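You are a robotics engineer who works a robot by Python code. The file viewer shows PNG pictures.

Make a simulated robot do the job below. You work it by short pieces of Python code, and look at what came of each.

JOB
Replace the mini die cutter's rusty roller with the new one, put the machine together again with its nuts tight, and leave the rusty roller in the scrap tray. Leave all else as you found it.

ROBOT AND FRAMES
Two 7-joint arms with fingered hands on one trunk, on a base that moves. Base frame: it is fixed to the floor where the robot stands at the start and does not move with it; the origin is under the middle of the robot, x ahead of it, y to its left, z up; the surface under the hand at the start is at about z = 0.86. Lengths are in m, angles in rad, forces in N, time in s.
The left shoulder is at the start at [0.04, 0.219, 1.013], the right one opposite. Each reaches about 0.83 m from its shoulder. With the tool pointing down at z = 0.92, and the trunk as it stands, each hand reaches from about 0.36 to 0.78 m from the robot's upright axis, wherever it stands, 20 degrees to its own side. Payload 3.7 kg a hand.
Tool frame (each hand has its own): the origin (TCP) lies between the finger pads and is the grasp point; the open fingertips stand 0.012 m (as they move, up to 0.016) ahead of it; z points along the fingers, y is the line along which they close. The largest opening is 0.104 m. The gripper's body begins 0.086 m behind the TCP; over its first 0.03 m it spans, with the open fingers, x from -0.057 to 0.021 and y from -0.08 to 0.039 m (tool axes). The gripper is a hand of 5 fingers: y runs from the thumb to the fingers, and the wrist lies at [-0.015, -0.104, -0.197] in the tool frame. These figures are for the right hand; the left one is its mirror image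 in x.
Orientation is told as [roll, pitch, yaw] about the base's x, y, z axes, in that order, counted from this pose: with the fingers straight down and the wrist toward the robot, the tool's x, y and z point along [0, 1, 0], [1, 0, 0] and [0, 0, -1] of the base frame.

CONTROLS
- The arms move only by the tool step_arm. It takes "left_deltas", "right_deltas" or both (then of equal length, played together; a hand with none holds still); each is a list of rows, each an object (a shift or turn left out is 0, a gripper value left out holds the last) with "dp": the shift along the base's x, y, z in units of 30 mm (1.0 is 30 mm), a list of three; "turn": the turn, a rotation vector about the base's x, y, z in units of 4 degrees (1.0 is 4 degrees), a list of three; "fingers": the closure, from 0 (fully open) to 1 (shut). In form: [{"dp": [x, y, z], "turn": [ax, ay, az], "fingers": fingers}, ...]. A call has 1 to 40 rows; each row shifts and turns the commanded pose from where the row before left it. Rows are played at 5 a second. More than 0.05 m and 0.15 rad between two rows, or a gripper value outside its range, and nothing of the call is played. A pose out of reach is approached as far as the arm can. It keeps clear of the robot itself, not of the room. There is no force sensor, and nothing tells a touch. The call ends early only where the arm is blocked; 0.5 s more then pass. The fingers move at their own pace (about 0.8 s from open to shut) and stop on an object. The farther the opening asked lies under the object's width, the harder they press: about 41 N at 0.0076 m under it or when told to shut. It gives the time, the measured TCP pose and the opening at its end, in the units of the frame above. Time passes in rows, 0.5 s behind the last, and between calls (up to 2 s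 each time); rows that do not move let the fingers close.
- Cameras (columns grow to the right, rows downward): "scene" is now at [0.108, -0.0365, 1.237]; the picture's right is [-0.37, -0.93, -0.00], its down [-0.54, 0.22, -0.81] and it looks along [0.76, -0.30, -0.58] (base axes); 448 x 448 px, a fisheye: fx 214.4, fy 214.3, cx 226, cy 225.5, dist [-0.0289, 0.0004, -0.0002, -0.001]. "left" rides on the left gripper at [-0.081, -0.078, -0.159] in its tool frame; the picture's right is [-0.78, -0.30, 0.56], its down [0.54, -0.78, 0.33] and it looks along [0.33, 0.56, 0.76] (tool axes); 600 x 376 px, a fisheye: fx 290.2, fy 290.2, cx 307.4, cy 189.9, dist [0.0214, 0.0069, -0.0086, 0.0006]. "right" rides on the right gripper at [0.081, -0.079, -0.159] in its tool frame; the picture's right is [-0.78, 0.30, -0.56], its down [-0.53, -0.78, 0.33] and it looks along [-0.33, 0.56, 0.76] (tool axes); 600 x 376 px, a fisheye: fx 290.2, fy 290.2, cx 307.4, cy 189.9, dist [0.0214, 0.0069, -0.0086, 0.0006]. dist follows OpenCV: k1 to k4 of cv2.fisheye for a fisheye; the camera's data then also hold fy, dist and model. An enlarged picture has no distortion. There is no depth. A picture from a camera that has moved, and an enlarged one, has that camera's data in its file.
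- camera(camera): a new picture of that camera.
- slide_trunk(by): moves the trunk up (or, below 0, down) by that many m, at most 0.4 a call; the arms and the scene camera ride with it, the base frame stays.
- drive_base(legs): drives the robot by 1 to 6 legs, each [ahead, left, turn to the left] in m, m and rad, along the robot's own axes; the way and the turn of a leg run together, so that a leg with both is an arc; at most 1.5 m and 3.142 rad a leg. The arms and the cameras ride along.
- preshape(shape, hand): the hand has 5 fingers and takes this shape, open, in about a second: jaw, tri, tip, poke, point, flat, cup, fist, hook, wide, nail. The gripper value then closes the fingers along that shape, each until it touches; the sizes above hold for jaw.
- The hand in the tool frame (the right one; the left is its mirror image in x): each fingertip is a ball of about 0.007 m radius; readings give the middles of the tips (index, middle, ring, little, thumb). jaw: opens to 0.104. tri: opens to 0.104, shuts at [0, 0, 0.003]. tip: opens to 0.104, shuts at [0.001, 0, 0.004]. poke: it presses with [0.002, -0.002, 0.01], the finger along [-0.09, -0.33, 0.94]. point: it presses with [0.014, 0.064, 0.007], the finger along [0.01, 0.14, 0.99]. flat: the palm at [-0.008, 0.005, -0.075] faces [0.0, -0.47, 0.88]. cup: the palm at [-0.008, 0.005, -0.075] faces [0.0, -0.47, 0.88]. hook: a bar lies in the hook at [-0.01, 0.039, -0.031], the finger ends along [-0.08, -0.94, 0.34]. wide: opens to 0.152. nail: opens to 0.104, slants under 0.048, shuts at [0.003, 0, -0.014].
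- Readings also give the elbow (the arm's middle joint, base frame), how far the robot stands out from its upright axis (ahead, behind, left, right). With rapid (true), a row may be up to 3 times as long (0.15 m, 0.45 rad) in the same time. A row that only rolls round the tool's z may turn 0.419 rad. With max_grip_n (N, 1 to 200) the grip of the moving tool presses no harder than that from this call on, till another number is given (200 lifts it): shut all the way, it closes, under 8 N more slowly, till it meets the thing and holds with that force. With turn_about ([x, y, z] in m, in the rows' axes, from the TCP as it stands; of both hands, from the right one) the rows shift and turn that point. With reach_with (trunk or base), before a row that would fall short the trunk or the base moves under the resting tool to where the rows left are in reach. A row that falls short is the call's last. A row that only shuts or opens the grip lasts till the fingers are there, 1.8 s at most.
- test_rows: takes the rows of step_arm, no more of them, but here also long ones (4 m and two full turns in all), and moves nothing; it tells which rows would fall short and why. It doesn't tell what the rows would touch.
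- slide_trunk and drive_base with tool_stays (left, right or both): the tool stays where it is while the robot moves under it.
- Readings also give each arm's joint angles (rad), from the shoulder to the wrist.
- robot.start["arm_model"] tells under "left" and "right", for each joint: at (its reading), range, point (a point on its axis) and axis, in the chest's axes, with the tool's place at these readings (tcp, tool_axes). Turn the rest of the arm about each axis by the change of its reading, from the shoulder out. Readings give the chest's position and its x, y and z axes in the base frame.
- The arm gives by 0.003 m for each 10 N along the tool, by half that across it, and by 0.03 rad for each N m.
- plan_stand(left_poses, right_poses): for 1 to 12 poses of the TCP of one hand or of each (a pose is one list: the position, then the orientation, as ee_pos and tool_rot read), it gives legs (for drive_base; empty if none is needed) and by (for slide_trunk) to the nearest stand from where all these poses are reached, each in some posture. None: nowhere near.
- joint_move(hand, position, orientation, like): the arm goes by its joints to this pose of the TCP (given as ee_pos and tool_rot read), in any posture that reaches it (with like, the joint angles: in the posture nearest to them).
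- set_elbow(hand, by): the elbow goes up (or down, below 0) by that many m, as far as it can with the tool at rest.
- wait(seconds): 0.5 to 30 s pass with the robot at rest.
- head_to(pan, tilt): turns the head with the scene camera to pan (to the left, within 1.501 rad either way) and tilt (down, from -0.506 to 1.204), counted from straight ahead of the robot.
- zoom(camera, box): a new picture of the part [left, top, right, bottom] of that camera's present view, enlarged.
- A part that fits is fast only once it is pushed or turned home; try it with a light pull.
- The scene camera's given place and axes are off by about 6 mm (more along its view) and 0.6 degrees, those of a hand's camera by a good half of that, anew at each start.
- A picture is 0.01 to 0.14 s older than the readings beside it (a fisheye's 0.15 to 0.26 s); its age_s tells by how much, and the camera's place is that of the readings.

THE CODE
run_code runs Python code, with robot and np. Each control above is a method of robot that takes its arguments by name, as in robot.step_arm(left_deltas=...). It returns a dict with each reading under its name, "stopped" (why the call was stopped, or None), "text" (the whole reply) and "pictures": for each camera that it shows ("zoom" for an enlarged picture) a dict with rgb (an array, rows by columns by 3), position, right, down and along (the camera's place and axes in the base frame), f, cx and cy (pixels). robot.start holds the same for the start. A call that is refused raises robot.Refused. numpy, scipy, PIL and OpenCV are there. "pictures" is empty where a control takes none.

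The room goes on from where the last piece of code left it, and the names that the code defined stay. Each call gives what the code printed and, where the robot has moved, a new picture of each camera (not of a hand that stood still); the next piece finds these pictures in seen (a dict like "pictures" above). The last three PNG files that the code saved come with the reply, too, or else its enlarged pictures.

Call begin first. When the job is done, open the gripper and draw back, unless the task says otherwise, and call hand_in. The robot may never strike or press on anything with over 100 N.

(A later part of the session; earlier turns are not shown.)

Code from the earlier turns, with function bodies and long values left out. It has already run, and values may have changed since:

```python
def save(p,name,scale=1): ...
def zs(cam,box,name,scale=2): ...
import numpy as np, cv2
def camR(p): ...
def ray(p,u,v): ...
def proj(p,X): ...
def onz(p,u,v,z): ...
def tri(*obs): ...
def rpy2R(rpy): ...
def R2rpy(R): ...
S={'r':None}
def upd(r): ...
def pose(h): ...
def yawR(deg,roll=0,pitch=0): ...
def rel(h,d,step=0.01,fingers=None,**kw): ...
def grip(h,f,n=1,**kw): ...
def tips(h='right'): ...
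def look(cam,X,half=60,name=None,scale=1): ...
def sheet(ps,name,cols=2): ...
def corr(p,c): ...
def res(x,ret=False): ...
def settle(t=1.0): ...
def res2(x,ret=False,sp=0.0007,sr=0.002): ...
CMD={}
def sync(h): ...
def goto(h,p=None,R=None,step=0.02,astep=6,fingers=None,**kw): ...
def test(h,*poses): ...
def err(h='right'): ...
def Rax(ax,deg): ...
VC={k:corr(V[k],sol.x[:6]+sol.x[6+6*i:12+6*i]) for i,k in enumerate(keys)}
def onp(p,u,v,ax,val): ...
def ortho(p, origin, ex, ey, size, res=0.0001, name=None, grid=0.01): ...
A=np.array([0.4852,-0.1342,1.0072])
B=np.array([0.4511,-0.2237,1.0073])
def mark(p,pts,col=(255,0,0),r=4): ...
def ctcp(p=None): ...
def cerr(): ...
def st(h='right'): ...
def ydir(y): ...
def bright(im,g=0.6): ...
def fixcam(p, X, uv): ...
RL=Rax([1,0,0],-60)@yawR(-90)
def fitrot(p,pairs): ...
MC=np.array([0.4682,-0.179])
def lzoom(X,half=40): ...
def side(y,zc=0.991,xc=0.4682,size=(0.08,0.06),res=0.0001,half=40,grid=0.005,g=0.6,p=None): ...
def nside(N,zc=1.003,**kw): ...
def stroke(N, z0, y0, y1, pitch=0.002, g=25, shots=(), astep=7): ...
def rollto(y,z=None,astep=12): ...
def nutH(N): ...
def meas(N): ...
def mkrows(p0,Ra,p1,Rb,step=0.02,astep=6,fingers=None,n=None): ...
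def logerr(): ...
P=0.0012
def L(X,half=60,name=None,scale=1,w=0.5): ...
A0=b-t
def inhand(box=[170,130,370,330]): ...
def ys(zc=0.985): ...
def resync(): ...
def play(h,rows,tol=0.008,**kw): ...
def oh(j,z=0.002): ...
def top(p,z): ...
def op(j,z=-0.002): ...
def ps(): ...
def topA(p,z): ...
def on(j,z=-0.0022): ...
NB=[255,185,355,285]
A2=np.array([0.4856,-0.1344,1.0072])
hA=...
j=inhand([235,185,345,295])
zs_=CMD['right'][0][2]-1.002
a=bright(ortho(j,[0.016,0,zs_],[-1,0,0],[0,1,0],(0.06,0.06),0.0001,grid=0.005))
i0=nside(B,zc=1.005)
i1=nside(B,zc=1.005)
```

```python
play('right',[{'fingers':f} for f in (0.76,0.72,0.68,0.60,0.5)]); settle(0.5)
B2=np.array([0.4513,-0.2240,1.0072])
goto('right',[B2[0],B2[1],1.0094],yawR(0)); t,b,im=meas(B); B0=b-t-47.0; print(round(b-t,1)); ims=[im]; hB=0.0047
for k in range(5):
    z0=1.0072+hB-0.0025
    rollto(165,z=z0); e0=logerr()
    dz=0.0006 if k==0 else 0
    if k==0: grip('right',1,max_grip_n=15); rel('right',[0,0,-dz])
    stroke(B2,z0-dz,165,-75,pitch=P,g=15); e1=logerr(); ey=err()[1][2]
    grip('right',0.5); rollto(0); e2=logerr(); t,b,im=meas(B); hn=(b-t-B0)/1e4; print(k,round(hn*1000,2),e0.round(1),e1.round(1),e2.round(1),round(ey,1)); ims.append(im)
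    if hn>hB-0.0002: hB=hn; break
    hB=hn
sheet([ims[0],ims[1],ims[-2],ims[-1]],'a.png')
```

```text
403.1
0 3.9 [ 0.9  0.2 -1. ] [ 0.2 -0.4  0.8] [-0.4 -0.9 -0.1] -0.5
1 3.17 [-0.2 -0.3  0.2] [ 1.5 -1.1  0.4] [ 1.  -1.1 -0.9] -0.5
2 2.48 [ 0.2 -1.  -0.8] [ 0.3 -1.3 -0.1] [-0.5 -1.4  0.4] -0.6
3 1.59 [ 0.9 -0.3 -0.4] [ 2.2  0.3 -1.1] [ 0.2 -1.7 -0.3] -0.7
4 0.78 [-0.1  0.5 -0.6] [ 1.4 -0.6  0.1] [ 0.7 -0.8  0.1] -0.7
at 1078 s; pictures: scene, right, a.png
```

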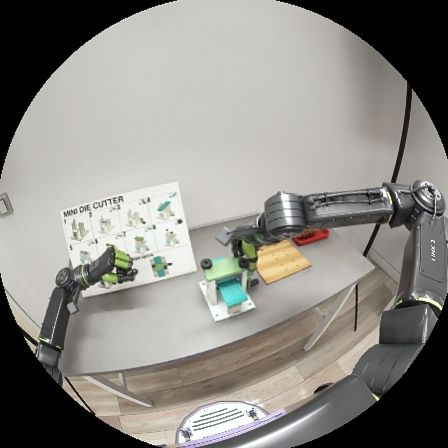

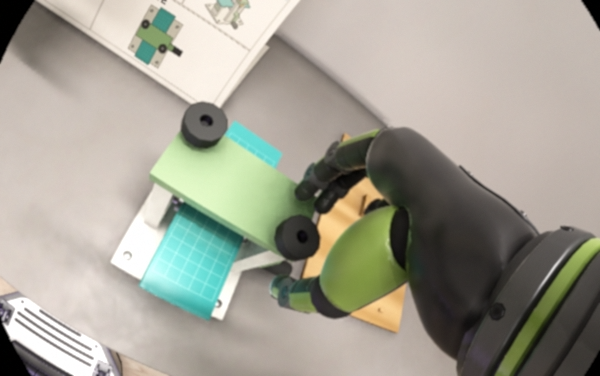

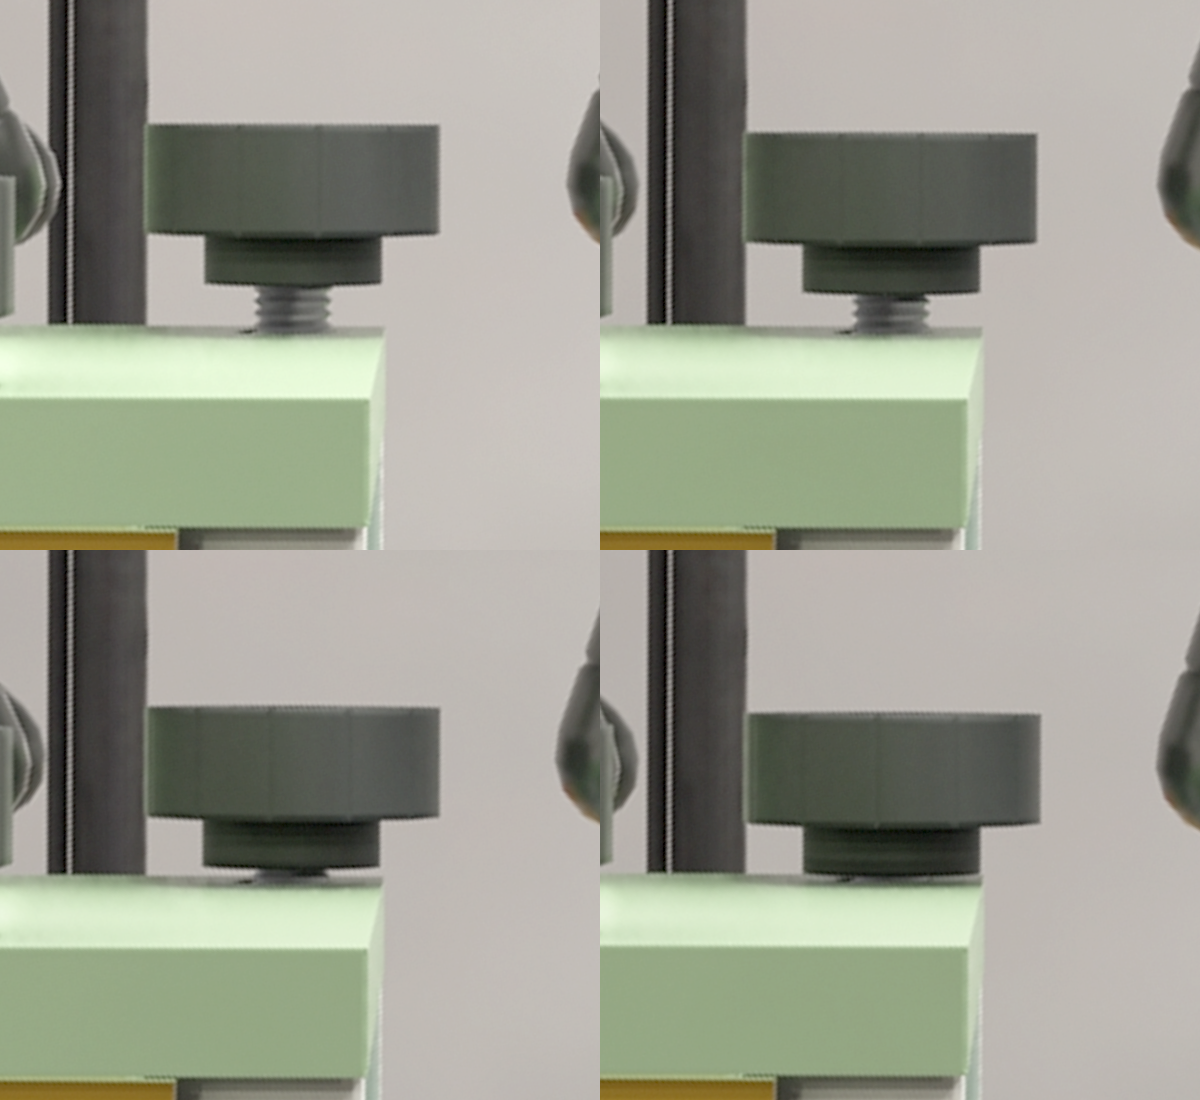

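```python
from scipy.ndimage import map_coordinates, gaussian_filter
from scipy.optimize import minimize
def nutpose(zt=-0.0025,j=None):
    if j is None: j=inhand(NB)
    im=ortho(j,[0,0,zt],[-1,0,0],[0,1,0],(0.06,0.06),0.0001,grid=0)
    g=np.log(im.astype(float).mean(2)+12); g=gaussian_filter(g,1.5); gy,gx=np.gradient(g)
    s=np.linspace(-0.8,0.8,9)
    def score(x):
        cx,cy,ph,Rr=x; tot=0
        an=np.radians(ph+15+30*np.arange(12))           # normals of the flats, anticlockwise from picture right
        n=np.c_[np.cos(an),-np.sin(an)]; t=np.c_[-n[:,1],n[:,0]]
        pts=np.array([cx,cy])+n[:,None,:]*Rr*np.cos(np.pi/12)+t[:,None,:]*s[None,:,None]*Rr*np.sin(np.pi/12)
        a=map_coordinates(gx,[pts[...,1],pts[...,0]],order=1)*n[:,0:1]+map_coordinates(gy,[pts[...,1],pts[...,0]],order=1)*n[:,1:2]
        return -np.sqrt(np.abs(a)+1e-4).sum()
    best=min(((score([cx,cy,ph,147]),cx,cy,ph) for cx in range(276,325,4) for cy in range(276,325,4) for ph in range(0,30,5)))
    r=minimize(score,[best[1],best[2],best[3],147],method='Nelder-Mead',options=dict(initial_simplex=np.array([best[1],best[2],best[3],147])+np.r_[np.zeros((1,4)),np.diag([2,2,2.5,1.5])],xatol=0.05,fatol=1e-4))
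    cx,cy,ph,Rr=r.x; v=bright(im).copy()
    for k in range(12):
        a=np.radians(ph+30*k); cv2.circle(v,(int(round(cx+Rr*np.cos(a))),int(round(cy-Rr*np.sin(a)))),2,(255,0,0),-1)
    return ph%30,(cx,cy,Rr),v
def yaw_now(): return np.degrees(R2rpy(ctcp()[1])[2])
z0=1.0072+hB-0.0025
rollto(165,z=z0); stroke(B2,z0,165,-15,pitch=P,g=15); settle(0.5); ph,c,v=nutpose(); print('after 180',ph,c); vs=[v]
grip('right',0.5); rollto(120,z=1.0049); settle(0.5); ph,c,v=nutpose(); vs.append(v); print('open',ph,c,'abs',(ph+yaw_now())%30)
sheet(vs,'a.png')
```

```text
after 180 18.41237494611113 (np.float64(324.8473882776905), np.float64(299.70911720722484), np.float64(146.53969110414488))
open 4.062901665312616 (np.float64(313.05865499377774), np.float64(294.86216363046515), np.float64(146.6059220027297)) abs 3.547421044661064
at 1094 s; pictures: scene, right, a.png
```

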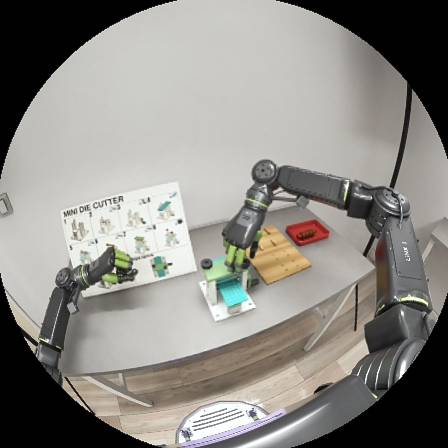

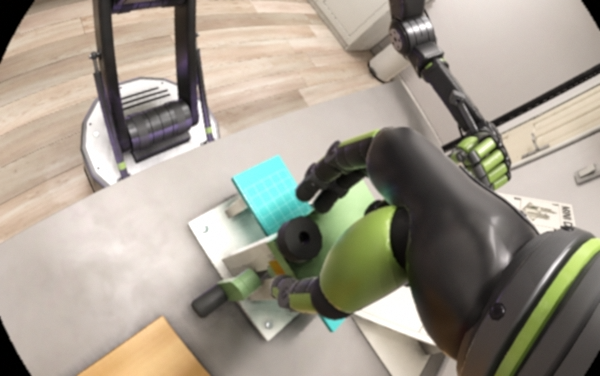

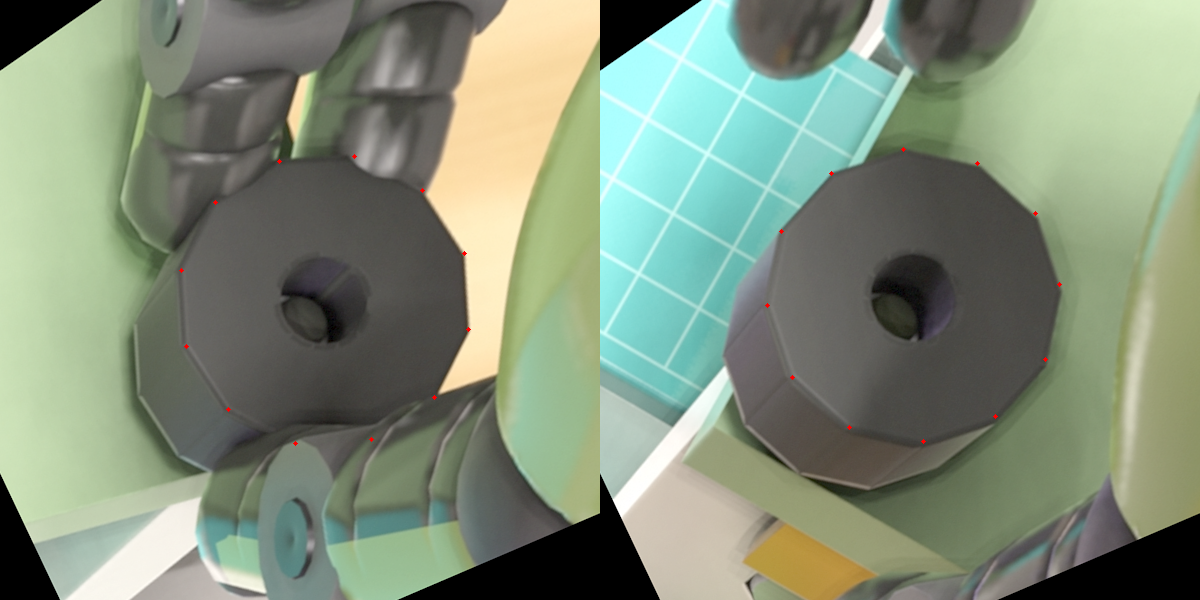

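```python
def tighten(N,g,nmax=12,stepd=10,z=1.0047):
    ph,c,v=nutpose(); y=S['yaw']+((ph-15+15)%30-15); rollto(y,z=z); settle(0.5)
    ph,c,v=nutpose(); a0=(ph+yaw_now())%30; print('start abs',round(a0,1),'ph',round(ph,1))
    grip('right',1,max_grip_n=g); settle(0.5); ph,c,v=nutpose(); prev=(ph+yaw_now())%30; tot=(prev-a0+15)%30-15; vs=[v]; stuck=0
    for k in range(nmax):
        S['yaw']-=stepd; goto('right',[N[0],N[1],z],yawR(S['yaw']),astep=3.5); settle(0.5)
        ph,c,v=nutpose(); yn=yaw_now(); a=(ph+yn)%30; d=(a-prev+20)%30-20; prev=a; tot+=d; vs.append(v)
        print(k,'yaw',round(S['yaw'],1),'lag',round(yn-S['yaw'],2),'ph',round(ph,1),'nut step',round(d,1),'total',round(tot,1),np.round(c,0),'w',S['r']['right_gripper_width'])
        stuck=stuck+1 if d>-0.15*stepd else 0
        if stuck>=2: break
    grip('right',0.5); settle(0.5); ph,c,v=nutpose(); vs.append(v); print('released abs',round((ph+yaw_now())%30,1),'last held',round(prev,1))
    return vs
vs=tighten(B2,15)
sheet([vs[0],vs[-3],vs[-2],vs[-1]],'a.png')
```

```text
start abs 2.5 ph 14.5
0 yaw 98.5 lag -0.4 ph 15.1 nut step -9.9 total -9.3 [319. 289. 149.] w 0.0228
1 yaw 88.5 lag -0.65 ph 14.4 nut step -11.0 total -20.3 [319. 289. 148.] w 0.023
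2 yaw 78.5 lag -0.65 ph 15.2 nut step -9.2 total -29.5 [320. 292. 147.] w 0.0225
3 yaw 68.5 lag -0.65 ph 16.0 nut step -9.1 total -38.6 [318. 288. 147.] w 0.0225
4 yaw 58.5 lag -0.63 ph 13.8 nut step -12.2 total -50.8 [321. 293. 146.] w 0.0227
5 yaw 48.5 lag -0.62 ph 14.5 nut step -9.3 total -60.1 [322. 293. 146.] w 0.0227
6 yaw 38.5 lag -0.37 ph 14.4 nut step -9.9 total -70.0 [322. 293. 147.] w 0.0225
7 yaw 28.5 lag -0.43 ph 17.8 nut step -6.7 total -76.7 [326. 296. 146.] w 0.0217
8 yaw 18.5 lag -0.18 ph 16.9 nut step -10.6 total -87.3 [321. 296. 146.] w 0.0217
9 yaw 8.5 lag -0.22 ph 18.3 nut step -8.7 total -96.0 [324. 296. 146.] w 0.0215
10 yaw -1.5 lag 0.01 ph 19.9 nut step -8.1 total -104.1 [320. 297. 147.] w 0.0214
11 yaw -11.5 lag 0.03 ph 19.4 nut step -10.5 total -114.6 [320. 298. 147.] w 0.0217
released abs 10.7 last held 7.9
at 1118 s; pictures: scene, right, a.png
```

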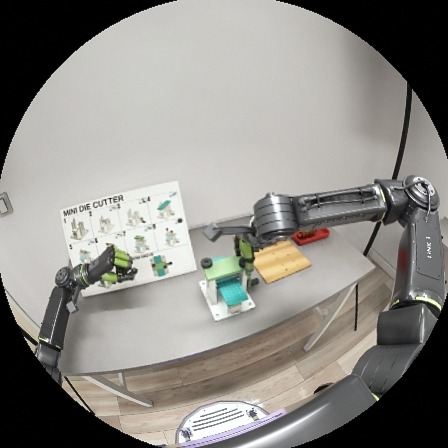

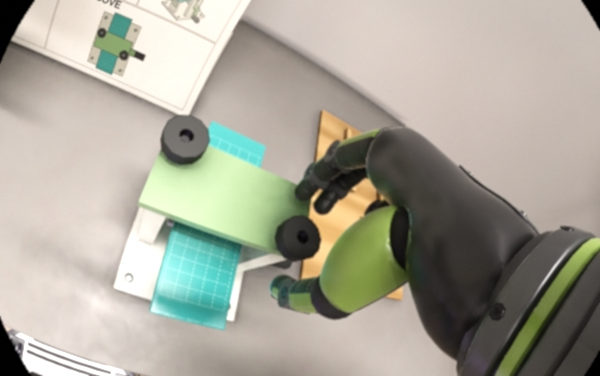

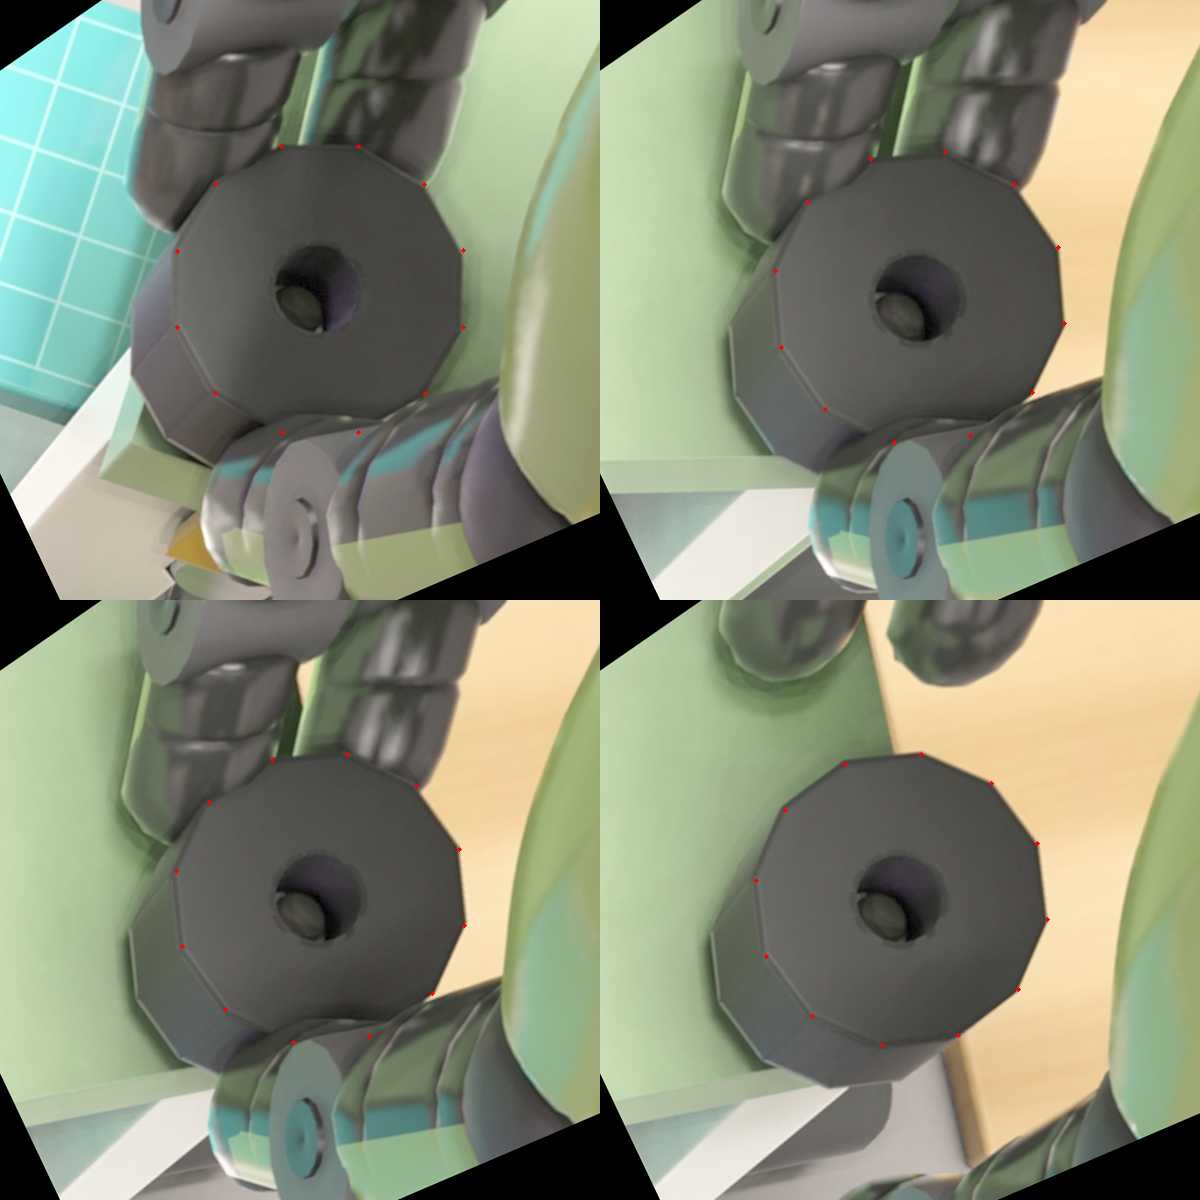

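```python
rollto(0); settle(0.5); t,b,imB=meas(B); print('B height',(b-t-B0)/10)
goto('right',[B2[0],B2[1],1.04],step=0.008); goto('right',[A2[0],A2[1],1.04]); z0=1.0072+hA-0.0025
goto('right',[A2[0],A2[1],z0],step=0.008)
rollto(165,z=z0); stroke(A2,z0,165,-15,pitch=P,g=15); grip('right',0.5); rollto(0); settle(0.5); t,b,im=meas(A); print('A height',(b-t-A0)/10)
rollto(120,z=1.0049); settle(0.5)
vs=tighten(A2,15)
rollto(0); settle(0.5); t,b,imA=meas(A); print('A height',(b-t-A0)/10)
sheet([imB,imA,vs[-2],vs[-1]],'a.png')
```

```text
B height -0.17259761080870248
A height 0.07583701945944768
start abs 17.7 ph 14.9
0 yaw 113.0 lag -0.13 ph 14.2 nut step -9.7 total -10.7 [316. 298. 149.] w 0.0198
1 yaw 103.0 lag -0.24 ph 16.9 nut step -7.3 total -18.1 [316. 300. 150.] w 0.0197
2 yaw 93.0 lag 0.03 ph 17.4 nut step -9.3 total -27.4 [314. 298. 150.] w 0.0197
3 yaw 83.0 lag -0.43 ph 15.2 nut step -12.6 total -40.0 [313. 295. 149.] w 0.0191
4 yaw 73.0 lag -0.22 ph 14.6 nut step -10.4 total -50.4 [314. 296. 149.] w 0.019
5 yaw 63.0 lag -0.1 ph 15.5 nut step -9.0 total -59.3 [314. 296. 148.] w 0.019
6 yaw 53.0 lag 0.07 ph 18.0 nut step -7.3 total -66.7 [311. 300. 147.] w 0.0189
7 yaw 43.0 lag -0.01 ph 17.9 nut step -10.2 total -76.9 [313. 300. 147.] w 0.0195
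8 yaw 33.0 lag 0.06 ph 17.6 nut step -10.2 total -87.1 [312. 301. 147.] w 0.0194
9 yaw 23.0 lag 0.05 ph 22.2 nut step -5.4 total -92.5 [313. 299. 147.] w 0.0187
10 yaw 13.0 lag 0.18 ph 24.2 nut step -7.9 total -100.4 [312. 300. 147.] w 0.0187
11 yaw 3.0 lag 0.37 ph 24.3 nut step -9.7 total -110.1 [309. 301. 148.] w 0.0183
released abs 27.4 last held 27.6
A height -0.048917134460822354
at 1165 s; pictures: scene, right, a.png
```

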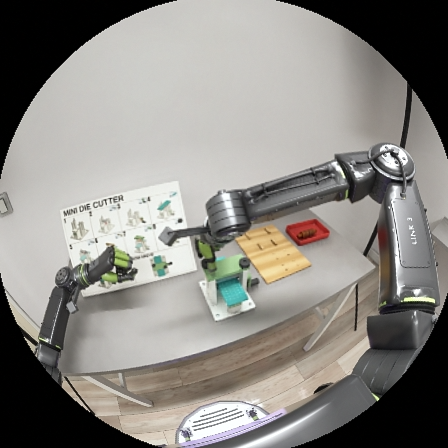

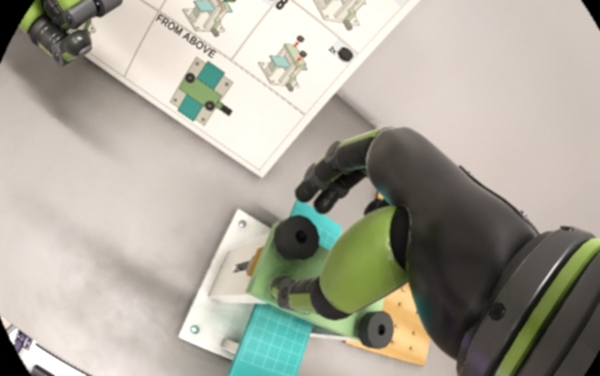

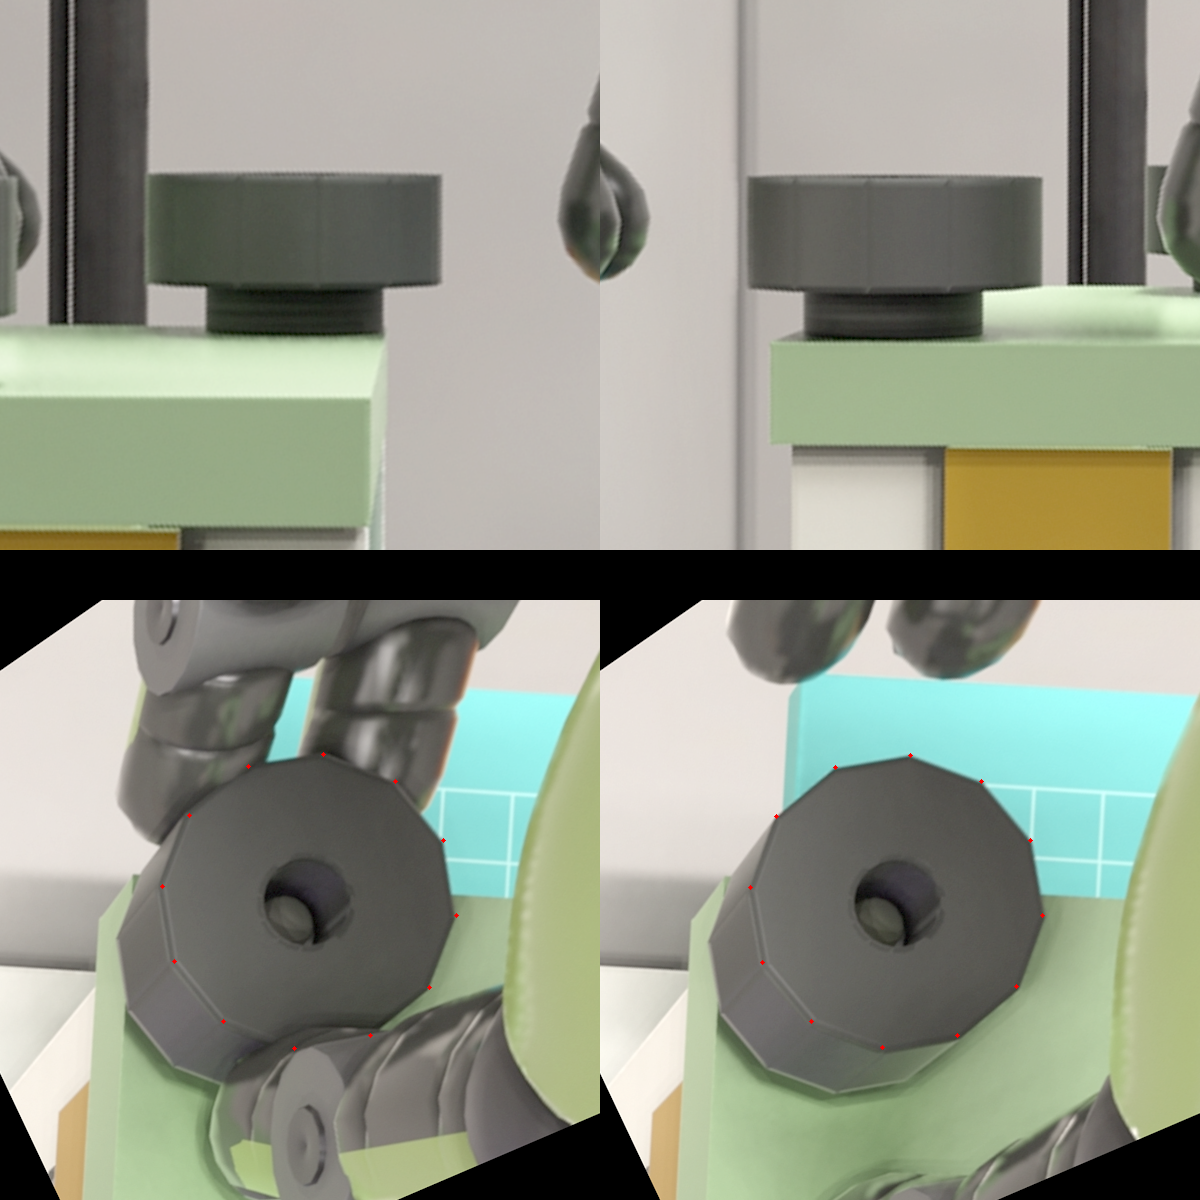

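```python
rollto(90,z=1.0047); settle(0.5)
vs=tighten(A2,15,nmax=9)
rollto(0); settle(0.5); t,b,imA=meas(A); print('A height',(b-t-A0)/10)
sheet([vs[0],imA,vs[-2],vs[-1]],'a.png')
```

```text
start abs 27.7 ph 15.0
0 yaw 93.0 lag -0.1 ph 24.0 nut step -1.8 total -0.8 [318. 282. 149.] w 0.0209
1 yaw 83.0 lag 0.23 ph 25.0 nut step -8.6 total -9.4 [313. 287. 150.] w 0.022
2 yaw 73.0 lag 0.29 ph 26.5 nut step -8.5 total -17.9 [307. 287. 150.] w 0.0212
3 yaw 63.0 lag 0.28 ph 29.0 nut step -7.5 total -25.4 [307. 288. 148.] w 0.0212
4 yaw 53.0 lag 0.32 ph 16.1 nut step 7.1 total -18.2 [323. 276. 147.] w 0.0206
5 yaw 43.0 lag 0.12 ph 25.3 nut step -1.1 total -19.3 [325. 288. 147.] w 0.0217
released abs 4.4 last held 8.4
A height -0.06169745963538844
at 1185 s; pictures: scene, a.png
```

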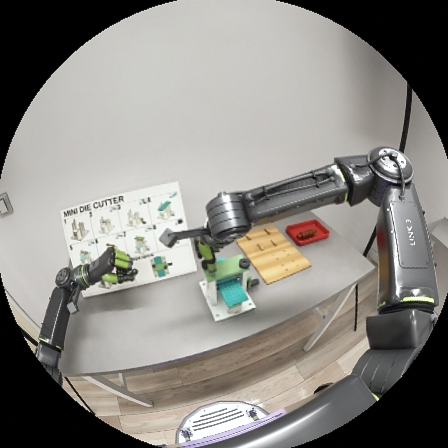

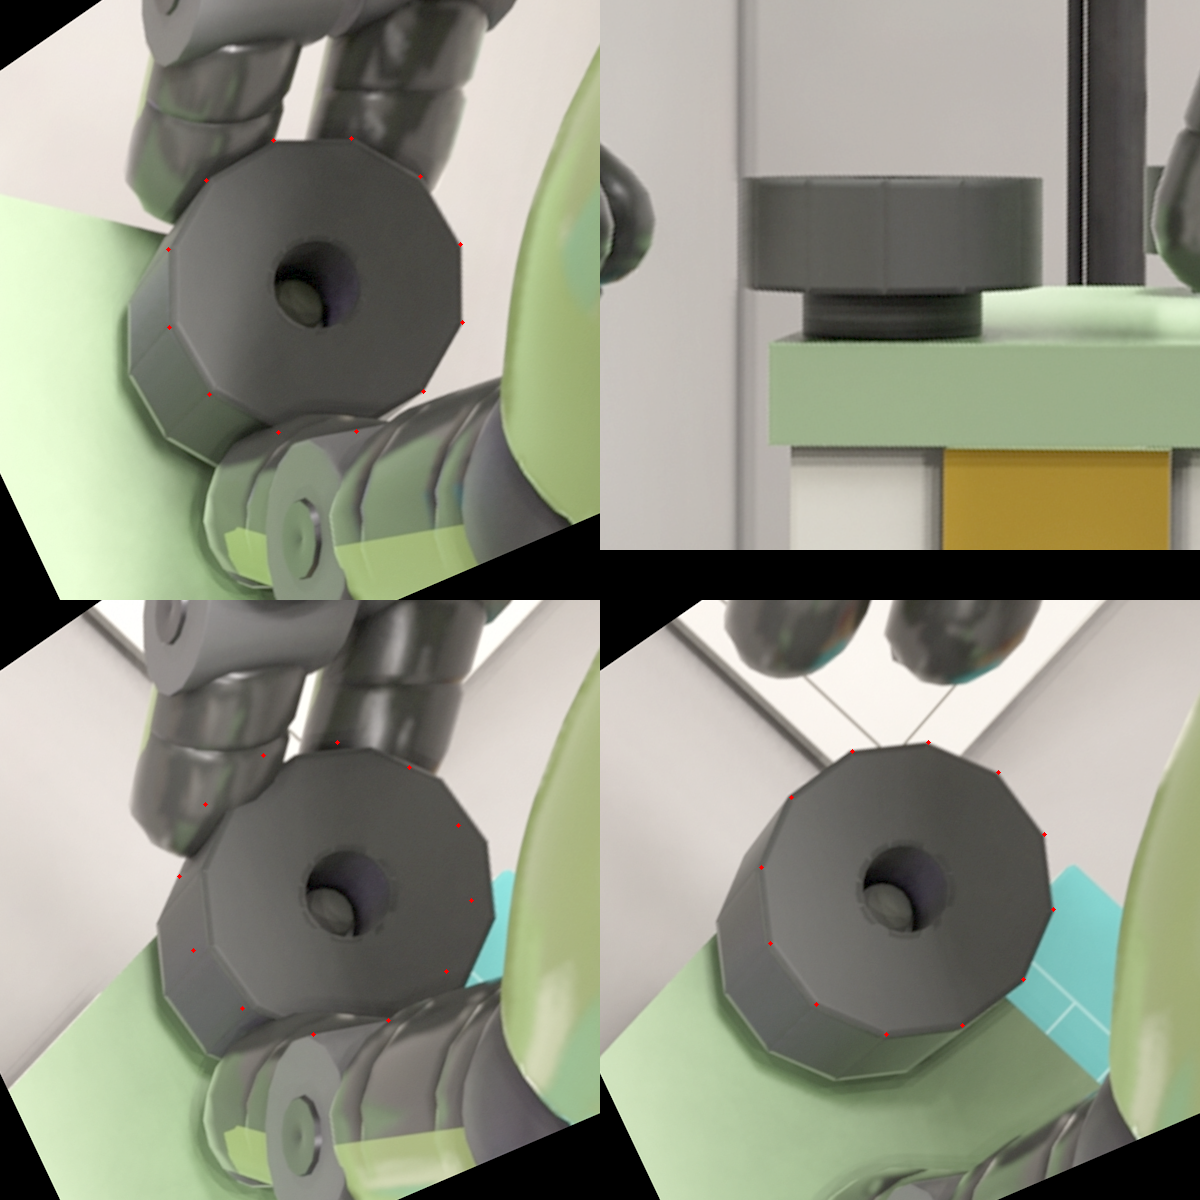

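```python
import inspect
def nutpose(zt=-0.0025,j=None):
    if j is None: j=inhand(NB)
    im=ortho(j,[0,0,zt],[-1,0,0],[0,1,0],(0.06,0.06),0.0001,grid=0)
    g=np.log(im.astype(float).mean(2)+12); g=gaussian_filter(g,1.5); gy,gx=np.gradient(g)
    s=np.linspace(-0.8,0.8,9)
    def score(x):
        cx,cy,ph,Rr=x
        an=np.radians(ph+15+30*np.arange(12)); n=np.c_[np.cos(an),-np.sin(an)]; t=np.c_[-n[:,1],n[:,0]]
        pts=np.array([cx,cy])+n[:,None,:]*Rr*np.cos(np.pi/12)+t[:,None,:]*s[None,:,None]*Rr*np.sin(np.pi/12)
        a=map_coordinates(gx,[pts[...,1],pts[...,0]],order=1)*n[:,0:1]+map_coordinates(gy,[pts[...,1],pts[...,0]],order=1)*n[:,1:2]
        return -np.sqrt(np.abs(a)+1e-4).sum()
    best=min(((score([cx,cy,ph,147]),cx,cy,ph) for cx in range(276,361,4) for cy in range(268,325,4) for ph in range(0,30,5)))
    r=minimize(score,[best[1],best[2],best[3],147],method='Nelder-Mead',options=dict(initial_simplex=np.array([best[1],best[2],best[3],147])+np.r_[np.zeros((1,4)),np.diag([2,2,2.5,1.5])],xatol=0.05,fatol=1e-4))
    cx,cy,ph,Rr=r.x; v=bright(im).copy()
    for k in range(12):
        a=np.radians(ph+30*k); cv2.circle(v,(int(round(cx+Rr*np.cos(a))),int(round(cy-Rr*np.sin(a)))),2,(255,0,0),-1)
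    return ph%30,(cx,cy,Rr),v
rollto(80,z=1.0047); settle(0.5)
vs=tighten(A2,25,nmax=6,stepd=7)
rollto(0); settle(0.5); t,b,imA=meas(A); print('A height',(b-t-A0)/10)
sheet([vs[0],imA,vs[-2],vs[-1]],'a.png')
```

```text
start abs 4.2 ph 15.0
0 yaw 72.2 lag 0.14 ph 21.1 nut step 0.9 total -0.7 [312. 291. 148.] w 0.0179
1 yaw 65.2 lag 0.33 ph 29.8 nut step 1.9 total 1.2 [315. 288. 147.] w 0.0185
released abs 4.2 last held 5.4
A height -0.08628407171173649
at 1198 s; pictures: scene, a.png
```

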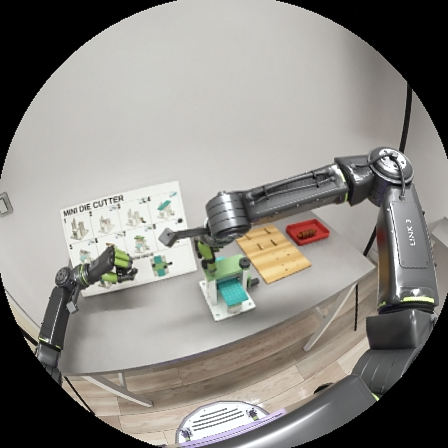

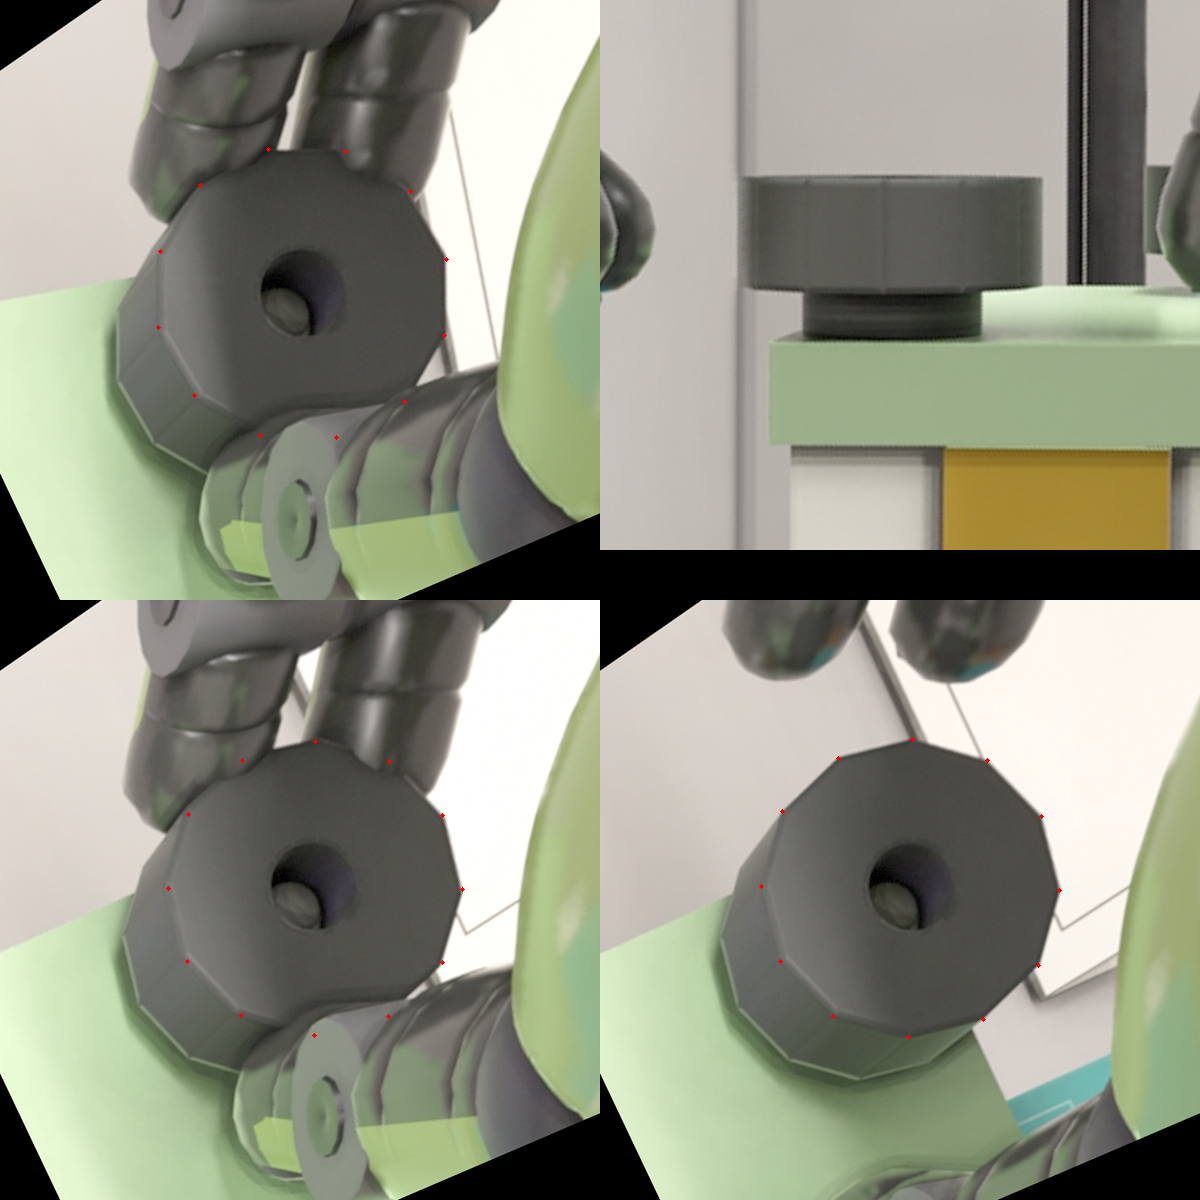

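```python
def tighten(N,g,nmax=12,stepd=7,z=1.0047,nst=4):
    ph,c,v=nutpose(); y=S['yaw']+((ph-15+15)%30-15); rollto(y,z=z); settle(0.5)
    ph,c,v=nutpose(); a0=(ph+yaw_now())%30; print('start abs',round(a0,1),'ph',round(ph,1),'lag',round(yaw_now()-S['yaw'],2))
    grip('right',1,max_grip_n=g); settle(0.5); ph,c,v=nutpose(); prev=(ph+yaw_now())%30; tot=(prev-a0+15)%30-15; vs=[v]; stuck=0
    for k in range(nmax):
        S['yaw']-=stepd; goto('right',[N[0],N[1],z],yawR(S['yaw']),astep=3.5); settle(0.5)
        ph,c,v=nutpose(); yn=yaw_now(); a=(ph+yn)%30; d=(a-prev+18)%30-18; prev=a; tot+=d; vs.append(v)
        print(k,'yaw',round(S['yaw'],1),'lag',round(yn-S['yaw'],2),'ph',round(ph,1),'nut step',round(d,1),'total',round(tot,1),np.round(c,0),'w',S['r']['right_gripper_width'])
        stuck=stuck+1 if d>-0.3*stepd else 0
        if stuck>=nst or np.hypot(c[0]-308,c[1]-293)>32: break
    grip('right',0.5); settle(0.5); ph,c,v=nutpose(); vs.append(v); print('released abs',round((ph+yaw_now())%30,1),'last held',round(prev,1),'lag',round(yaw_now()-S['yaw'],2))
    return vs
rollto(80,z=1.0047); settle(0.5)
va=tighten(A2,25,nmax=8)
rollto(0); settle(0.5); t,b,imA=meas(A); print('A height',(b-t-A0)/10)
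goto('right',[A2[0],A2[1],1.04],step=0.008); goto('right',[B2[0],B2[1],1.04]); goto('right',[B2[0],B2[1],1.0047],step=0.008)
rollto(100,z=1.0047); settle(0.5)
vb=tighten(B2,25,nmax=14)
rollto(0); settle(0.5); t,b,imB=meas(B); print('B height',(b-t-B0)/10)
sheet([va[-2],imA,vb[-2],imB],'a.png')
```

```text
start abs 3.7 ph 15.0 lag -0.15
0 yaw 71.9 lag 0.25 ph 21.9 nut step -0.1 total 0.3 [311. 292. 147.] w 0.0195
1 yaw 64.9 lag 0.57 ph 26.2 nut step -2.3 total -2.1 [318. 286. 148.] w 0.0194
2 yaw 57.9 lag 0.62 ph 0.3 nut step -2.9 total -4.9 [311. 287. 148.] w 0.0186
3 yaw 50.9 lag 0.42 ph 0.0 nut step -7.5 total -12.4 [298. 292. 147.] w 0.0188
4 yaw 43.9 lag 0.59 ph 1.5 nut step -5.3 total -17.8 [293. 297. 146.] w 0.0188
5 yaw 36.9 lag 0.43 ph 1.1 nut step -7.5 total -25.3 [292. 294. 147.] w 0.0188
6 yaw 29.9 lag 0.81 ph 4.4 nut step -3.3 total -28.6 [291. 297. 146.] w 0.0189
7 yaw 22.9 lag 0.71 ph 5.5 nut step -6.0 total -34.6 [292. 292. 146.] w 0.0189
released abs 29.7 last held 29.1 lag -0.09
A height -0.0938695061332453
start abs 9.9 ph 15.1 lag -0.17
0 yaw 78.0 lag 0.23 ph 19.9 nut step -3.2 total -1.8 [327. 284. 149.] w 0.0171
1 yaw 71.0 lag 0.25 ph 25.2 nut step -1.7 total -3.4 [327. 283. 148.] w 0.0169
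2 yaw 64.0 lag 0.44 ph 22.2 nut step -9.8 total -13.2 [324. 284. 148.] w 0.0169
3 yaw 57.0 lag 0.26 ph 22.3 nut step -7.1 total -20.3 [322. 283. 147.] w 0.0172
4 yaw 50.0 lag 0.49 ph 20.1 nut step -9.0 total -29.3 [323. 289. 146.] w 0.0168
5 yaw 43.0 lag 0.66 ph 22.1 nut step -4.8 total -34.1 [323. 289. 146.] w 0.0168
6 yaw 36.0 lag 0.5 ph 24.5 nut step -4.8 total -38.9 [322. 286. 147.] w 0.0168
7 yaw 29.0 lag 0.67 ph 24.5 nut step -6.8 total -45.7 [322. 289. 146.] w 0.0168
8 yaw 22.0 lag 0.59 ph 26.2 nut step -5.3 total -51.1 [331. 291. 147.] w 0.0169
9 yaw 15.0 lag 0.96 ph 26.2 nut step -6.7 total -57.7 [332. 291. 146.] w 0.0169
10 yaw 8.0 lag 0.87 ph 2.1 nut step -1.2 total -58.9 [335. 287. 147.] w 0.0168
11 yaw 1.0 lag 0.9 ph 2.4 nut step -6.6 total -65.6 [336. 286. 147.] w 0.0167
12 yaw -6.0 lag 1.09 ph 4.2 nut step -5.0 total -70.6 [339. 284. 147.] w 0.0172
released abs 29.1 last held 29.3 lag -0.06
B height -0.09779087275163079
at 1250 s; pictures: scene, right, a.png
```

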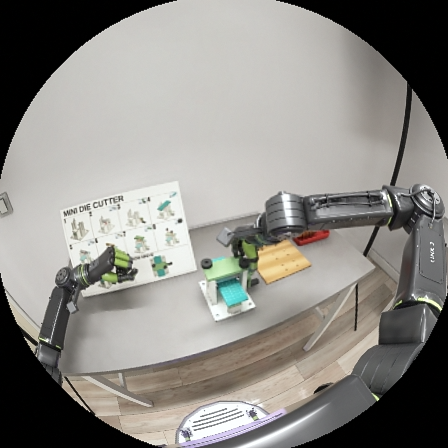

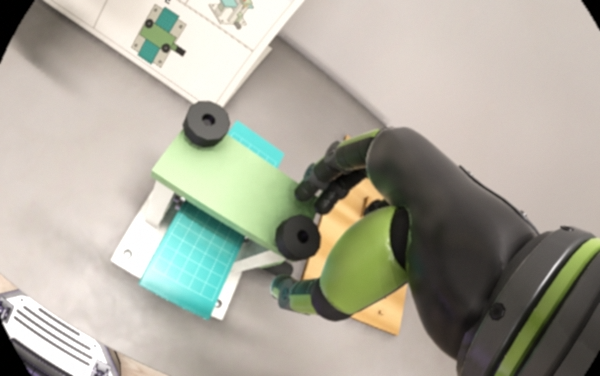

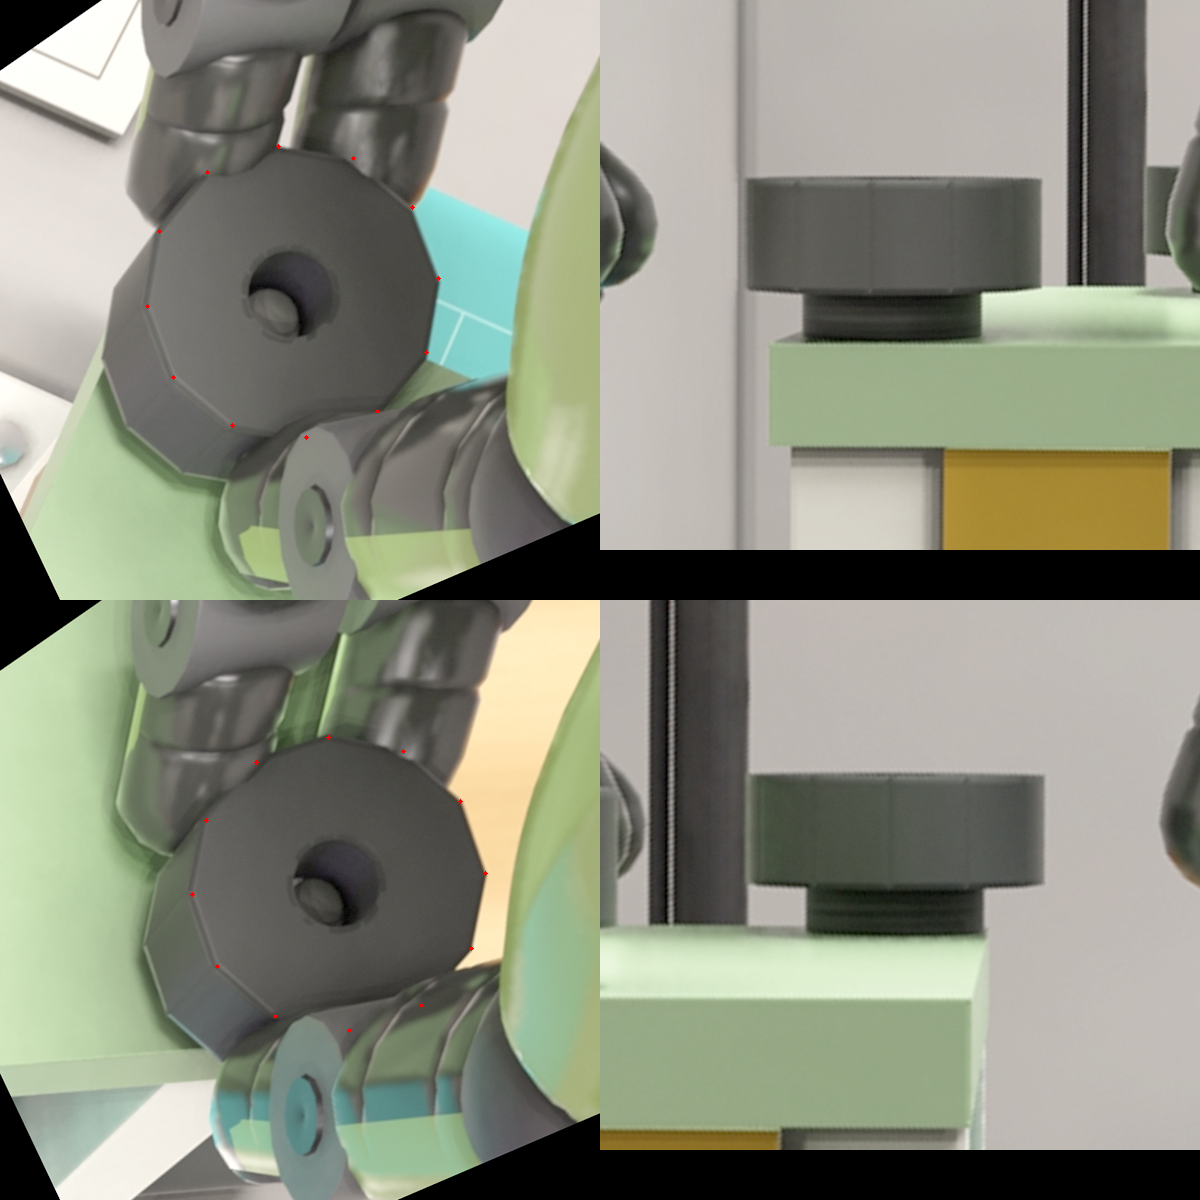

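```python
goto('right',[B2[0],B2[1],1.08],step=0.01)
iL=side(MC[1]+0.052,zc=0.972,size=(0.09,0.09),res=0.00015,half=48,g=0.8)
goto('right',[0.49,-0.28,1.10],yawR(60),fingers=0.0,astep=8)
T2=([0.49,-0.28,1.03],Rax([1,0,0],35)@yawR(125))
test('right',([0.49,-0.28,1.10],T2[1]),T2)
goto('right',[0.49,-0.28,1.10],T2[1],astep=8); goto('right',*T2); settle(); st()
pe=L([0.468,-0.20,0.95],90,w=0.2)
iR=ortho(pe,[0.4682,-0.2326,0.972],[1,0,0],[0,0,1],(0.09,0.09),0.00015)
iR0=ortho(VC['e'],[0.4682,-0.2326,0.972],[1,0,0],[0,0,1],(0.09,0.09),0.00015)
goto('right',[0.49,-0.28,1.11]); goto('right',[0.45,-0.32,1.12],yawR(30),astep=8)
sheet([iL,pe,iR,iR0],'a.png')
```

```text
7 every row is in reach
t 1259.9 right cmd [ 0.4899 -0.28    1.0301] [-21.9 -28.  130.5] err [-1.1 -0.9  0.3] [ 0.2 -0.  -0.3] cam err [-1.7  0.2 -0. ] [ 0.1 -0.1 -0.2] w 0.0977
at 1266 s; pictures: scene, right, a.png
```

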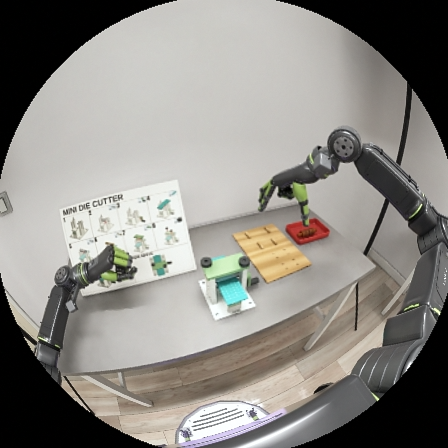

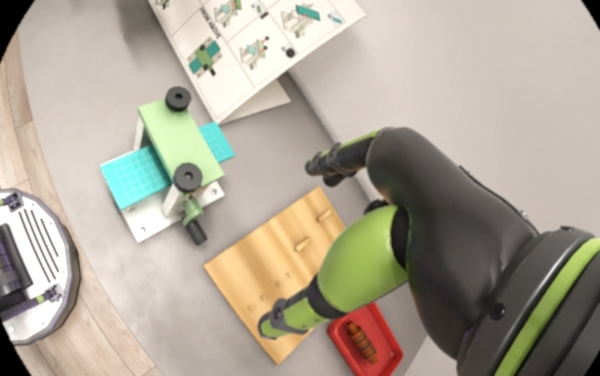

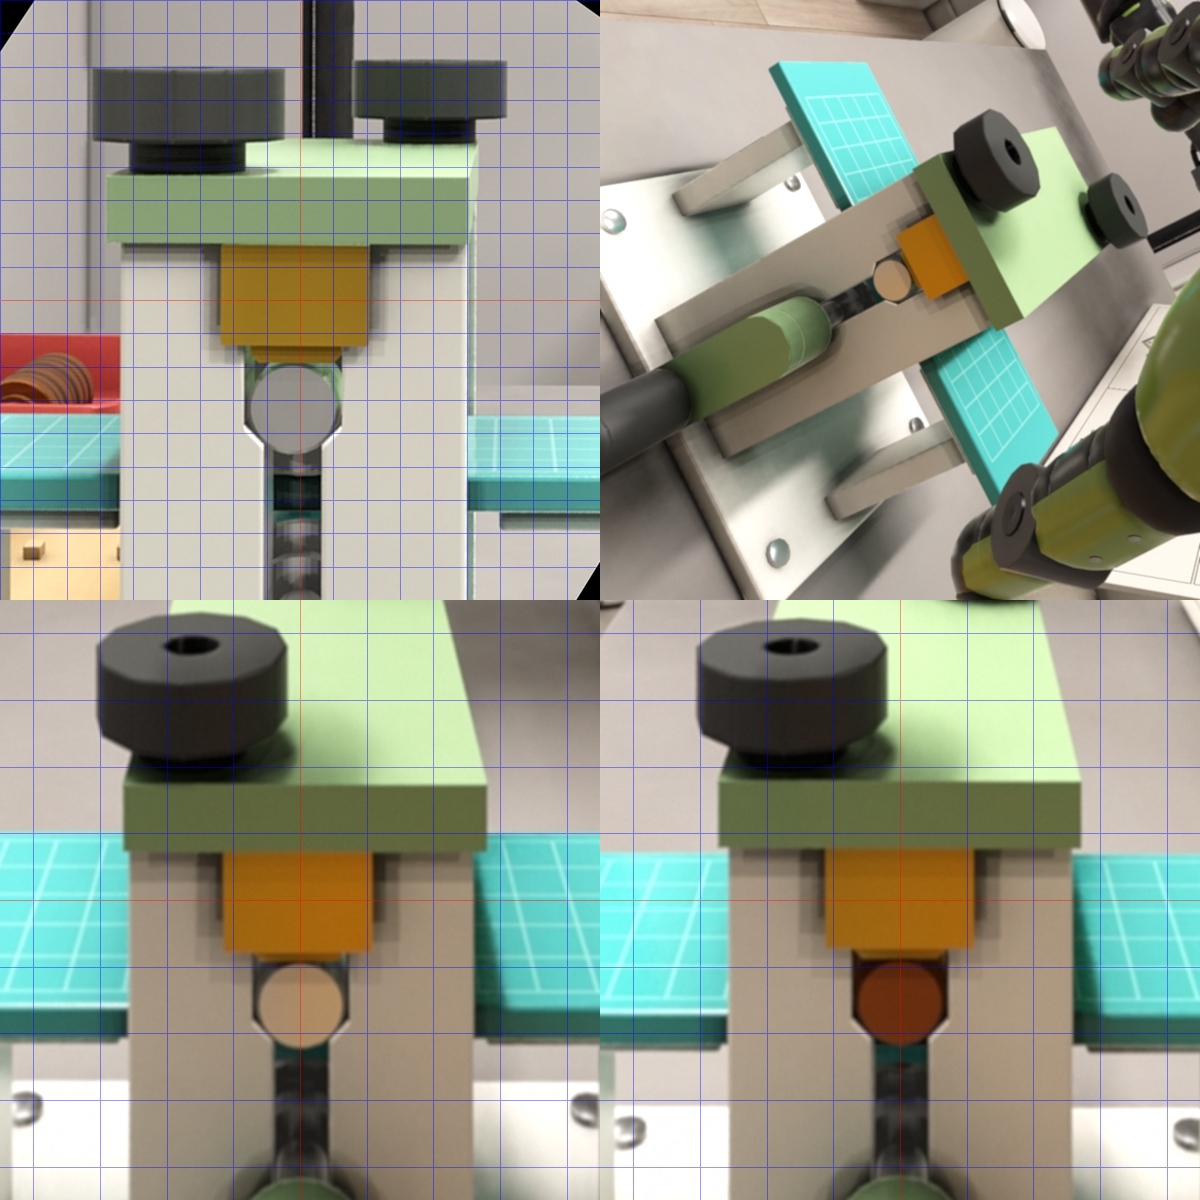

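```python
goto('right',[0.40,-0.36,1.14],yawR(0)); upd(robot.preshape(shape='jaw',hand='right'))
goto('left',[0.49,0.14,1.10],RL); goto('left',[0.45,0.26,1.16],yawR(0),astep=7); upd(robot.preshape(shape='jaw',hand='left'))
settle(2); st(); st('left')
look('scene',[0.468,-0.179,0.93],42,'a.png',1.6); look('scene',[0.58,-0.5,0.87],55,'b.png',1.6)
```

```text
t 1280.1 right cmd [ 0.3999 -0.3601  1.1399] [-0.  0.  0.] err [-0.3  0.6 -0.1] [-0.6  0.  -0.2] cam err [-0.9  2.4 -0.4] [-0.5 -0.  -0.2] w 0.0977
t 1280.1 left cmd [0.4501 0.2599 1.1599] [0. 0. 0.] err [ 1.2  1.2 -0.5] [-0.2  0.2 -0.2] cam err [ 1.2  1.2 -0.5] [-0.2  0.2 -0.2] w 0.0993
at 1282 s; pictures: scene, right, left, a.png, b.png
```

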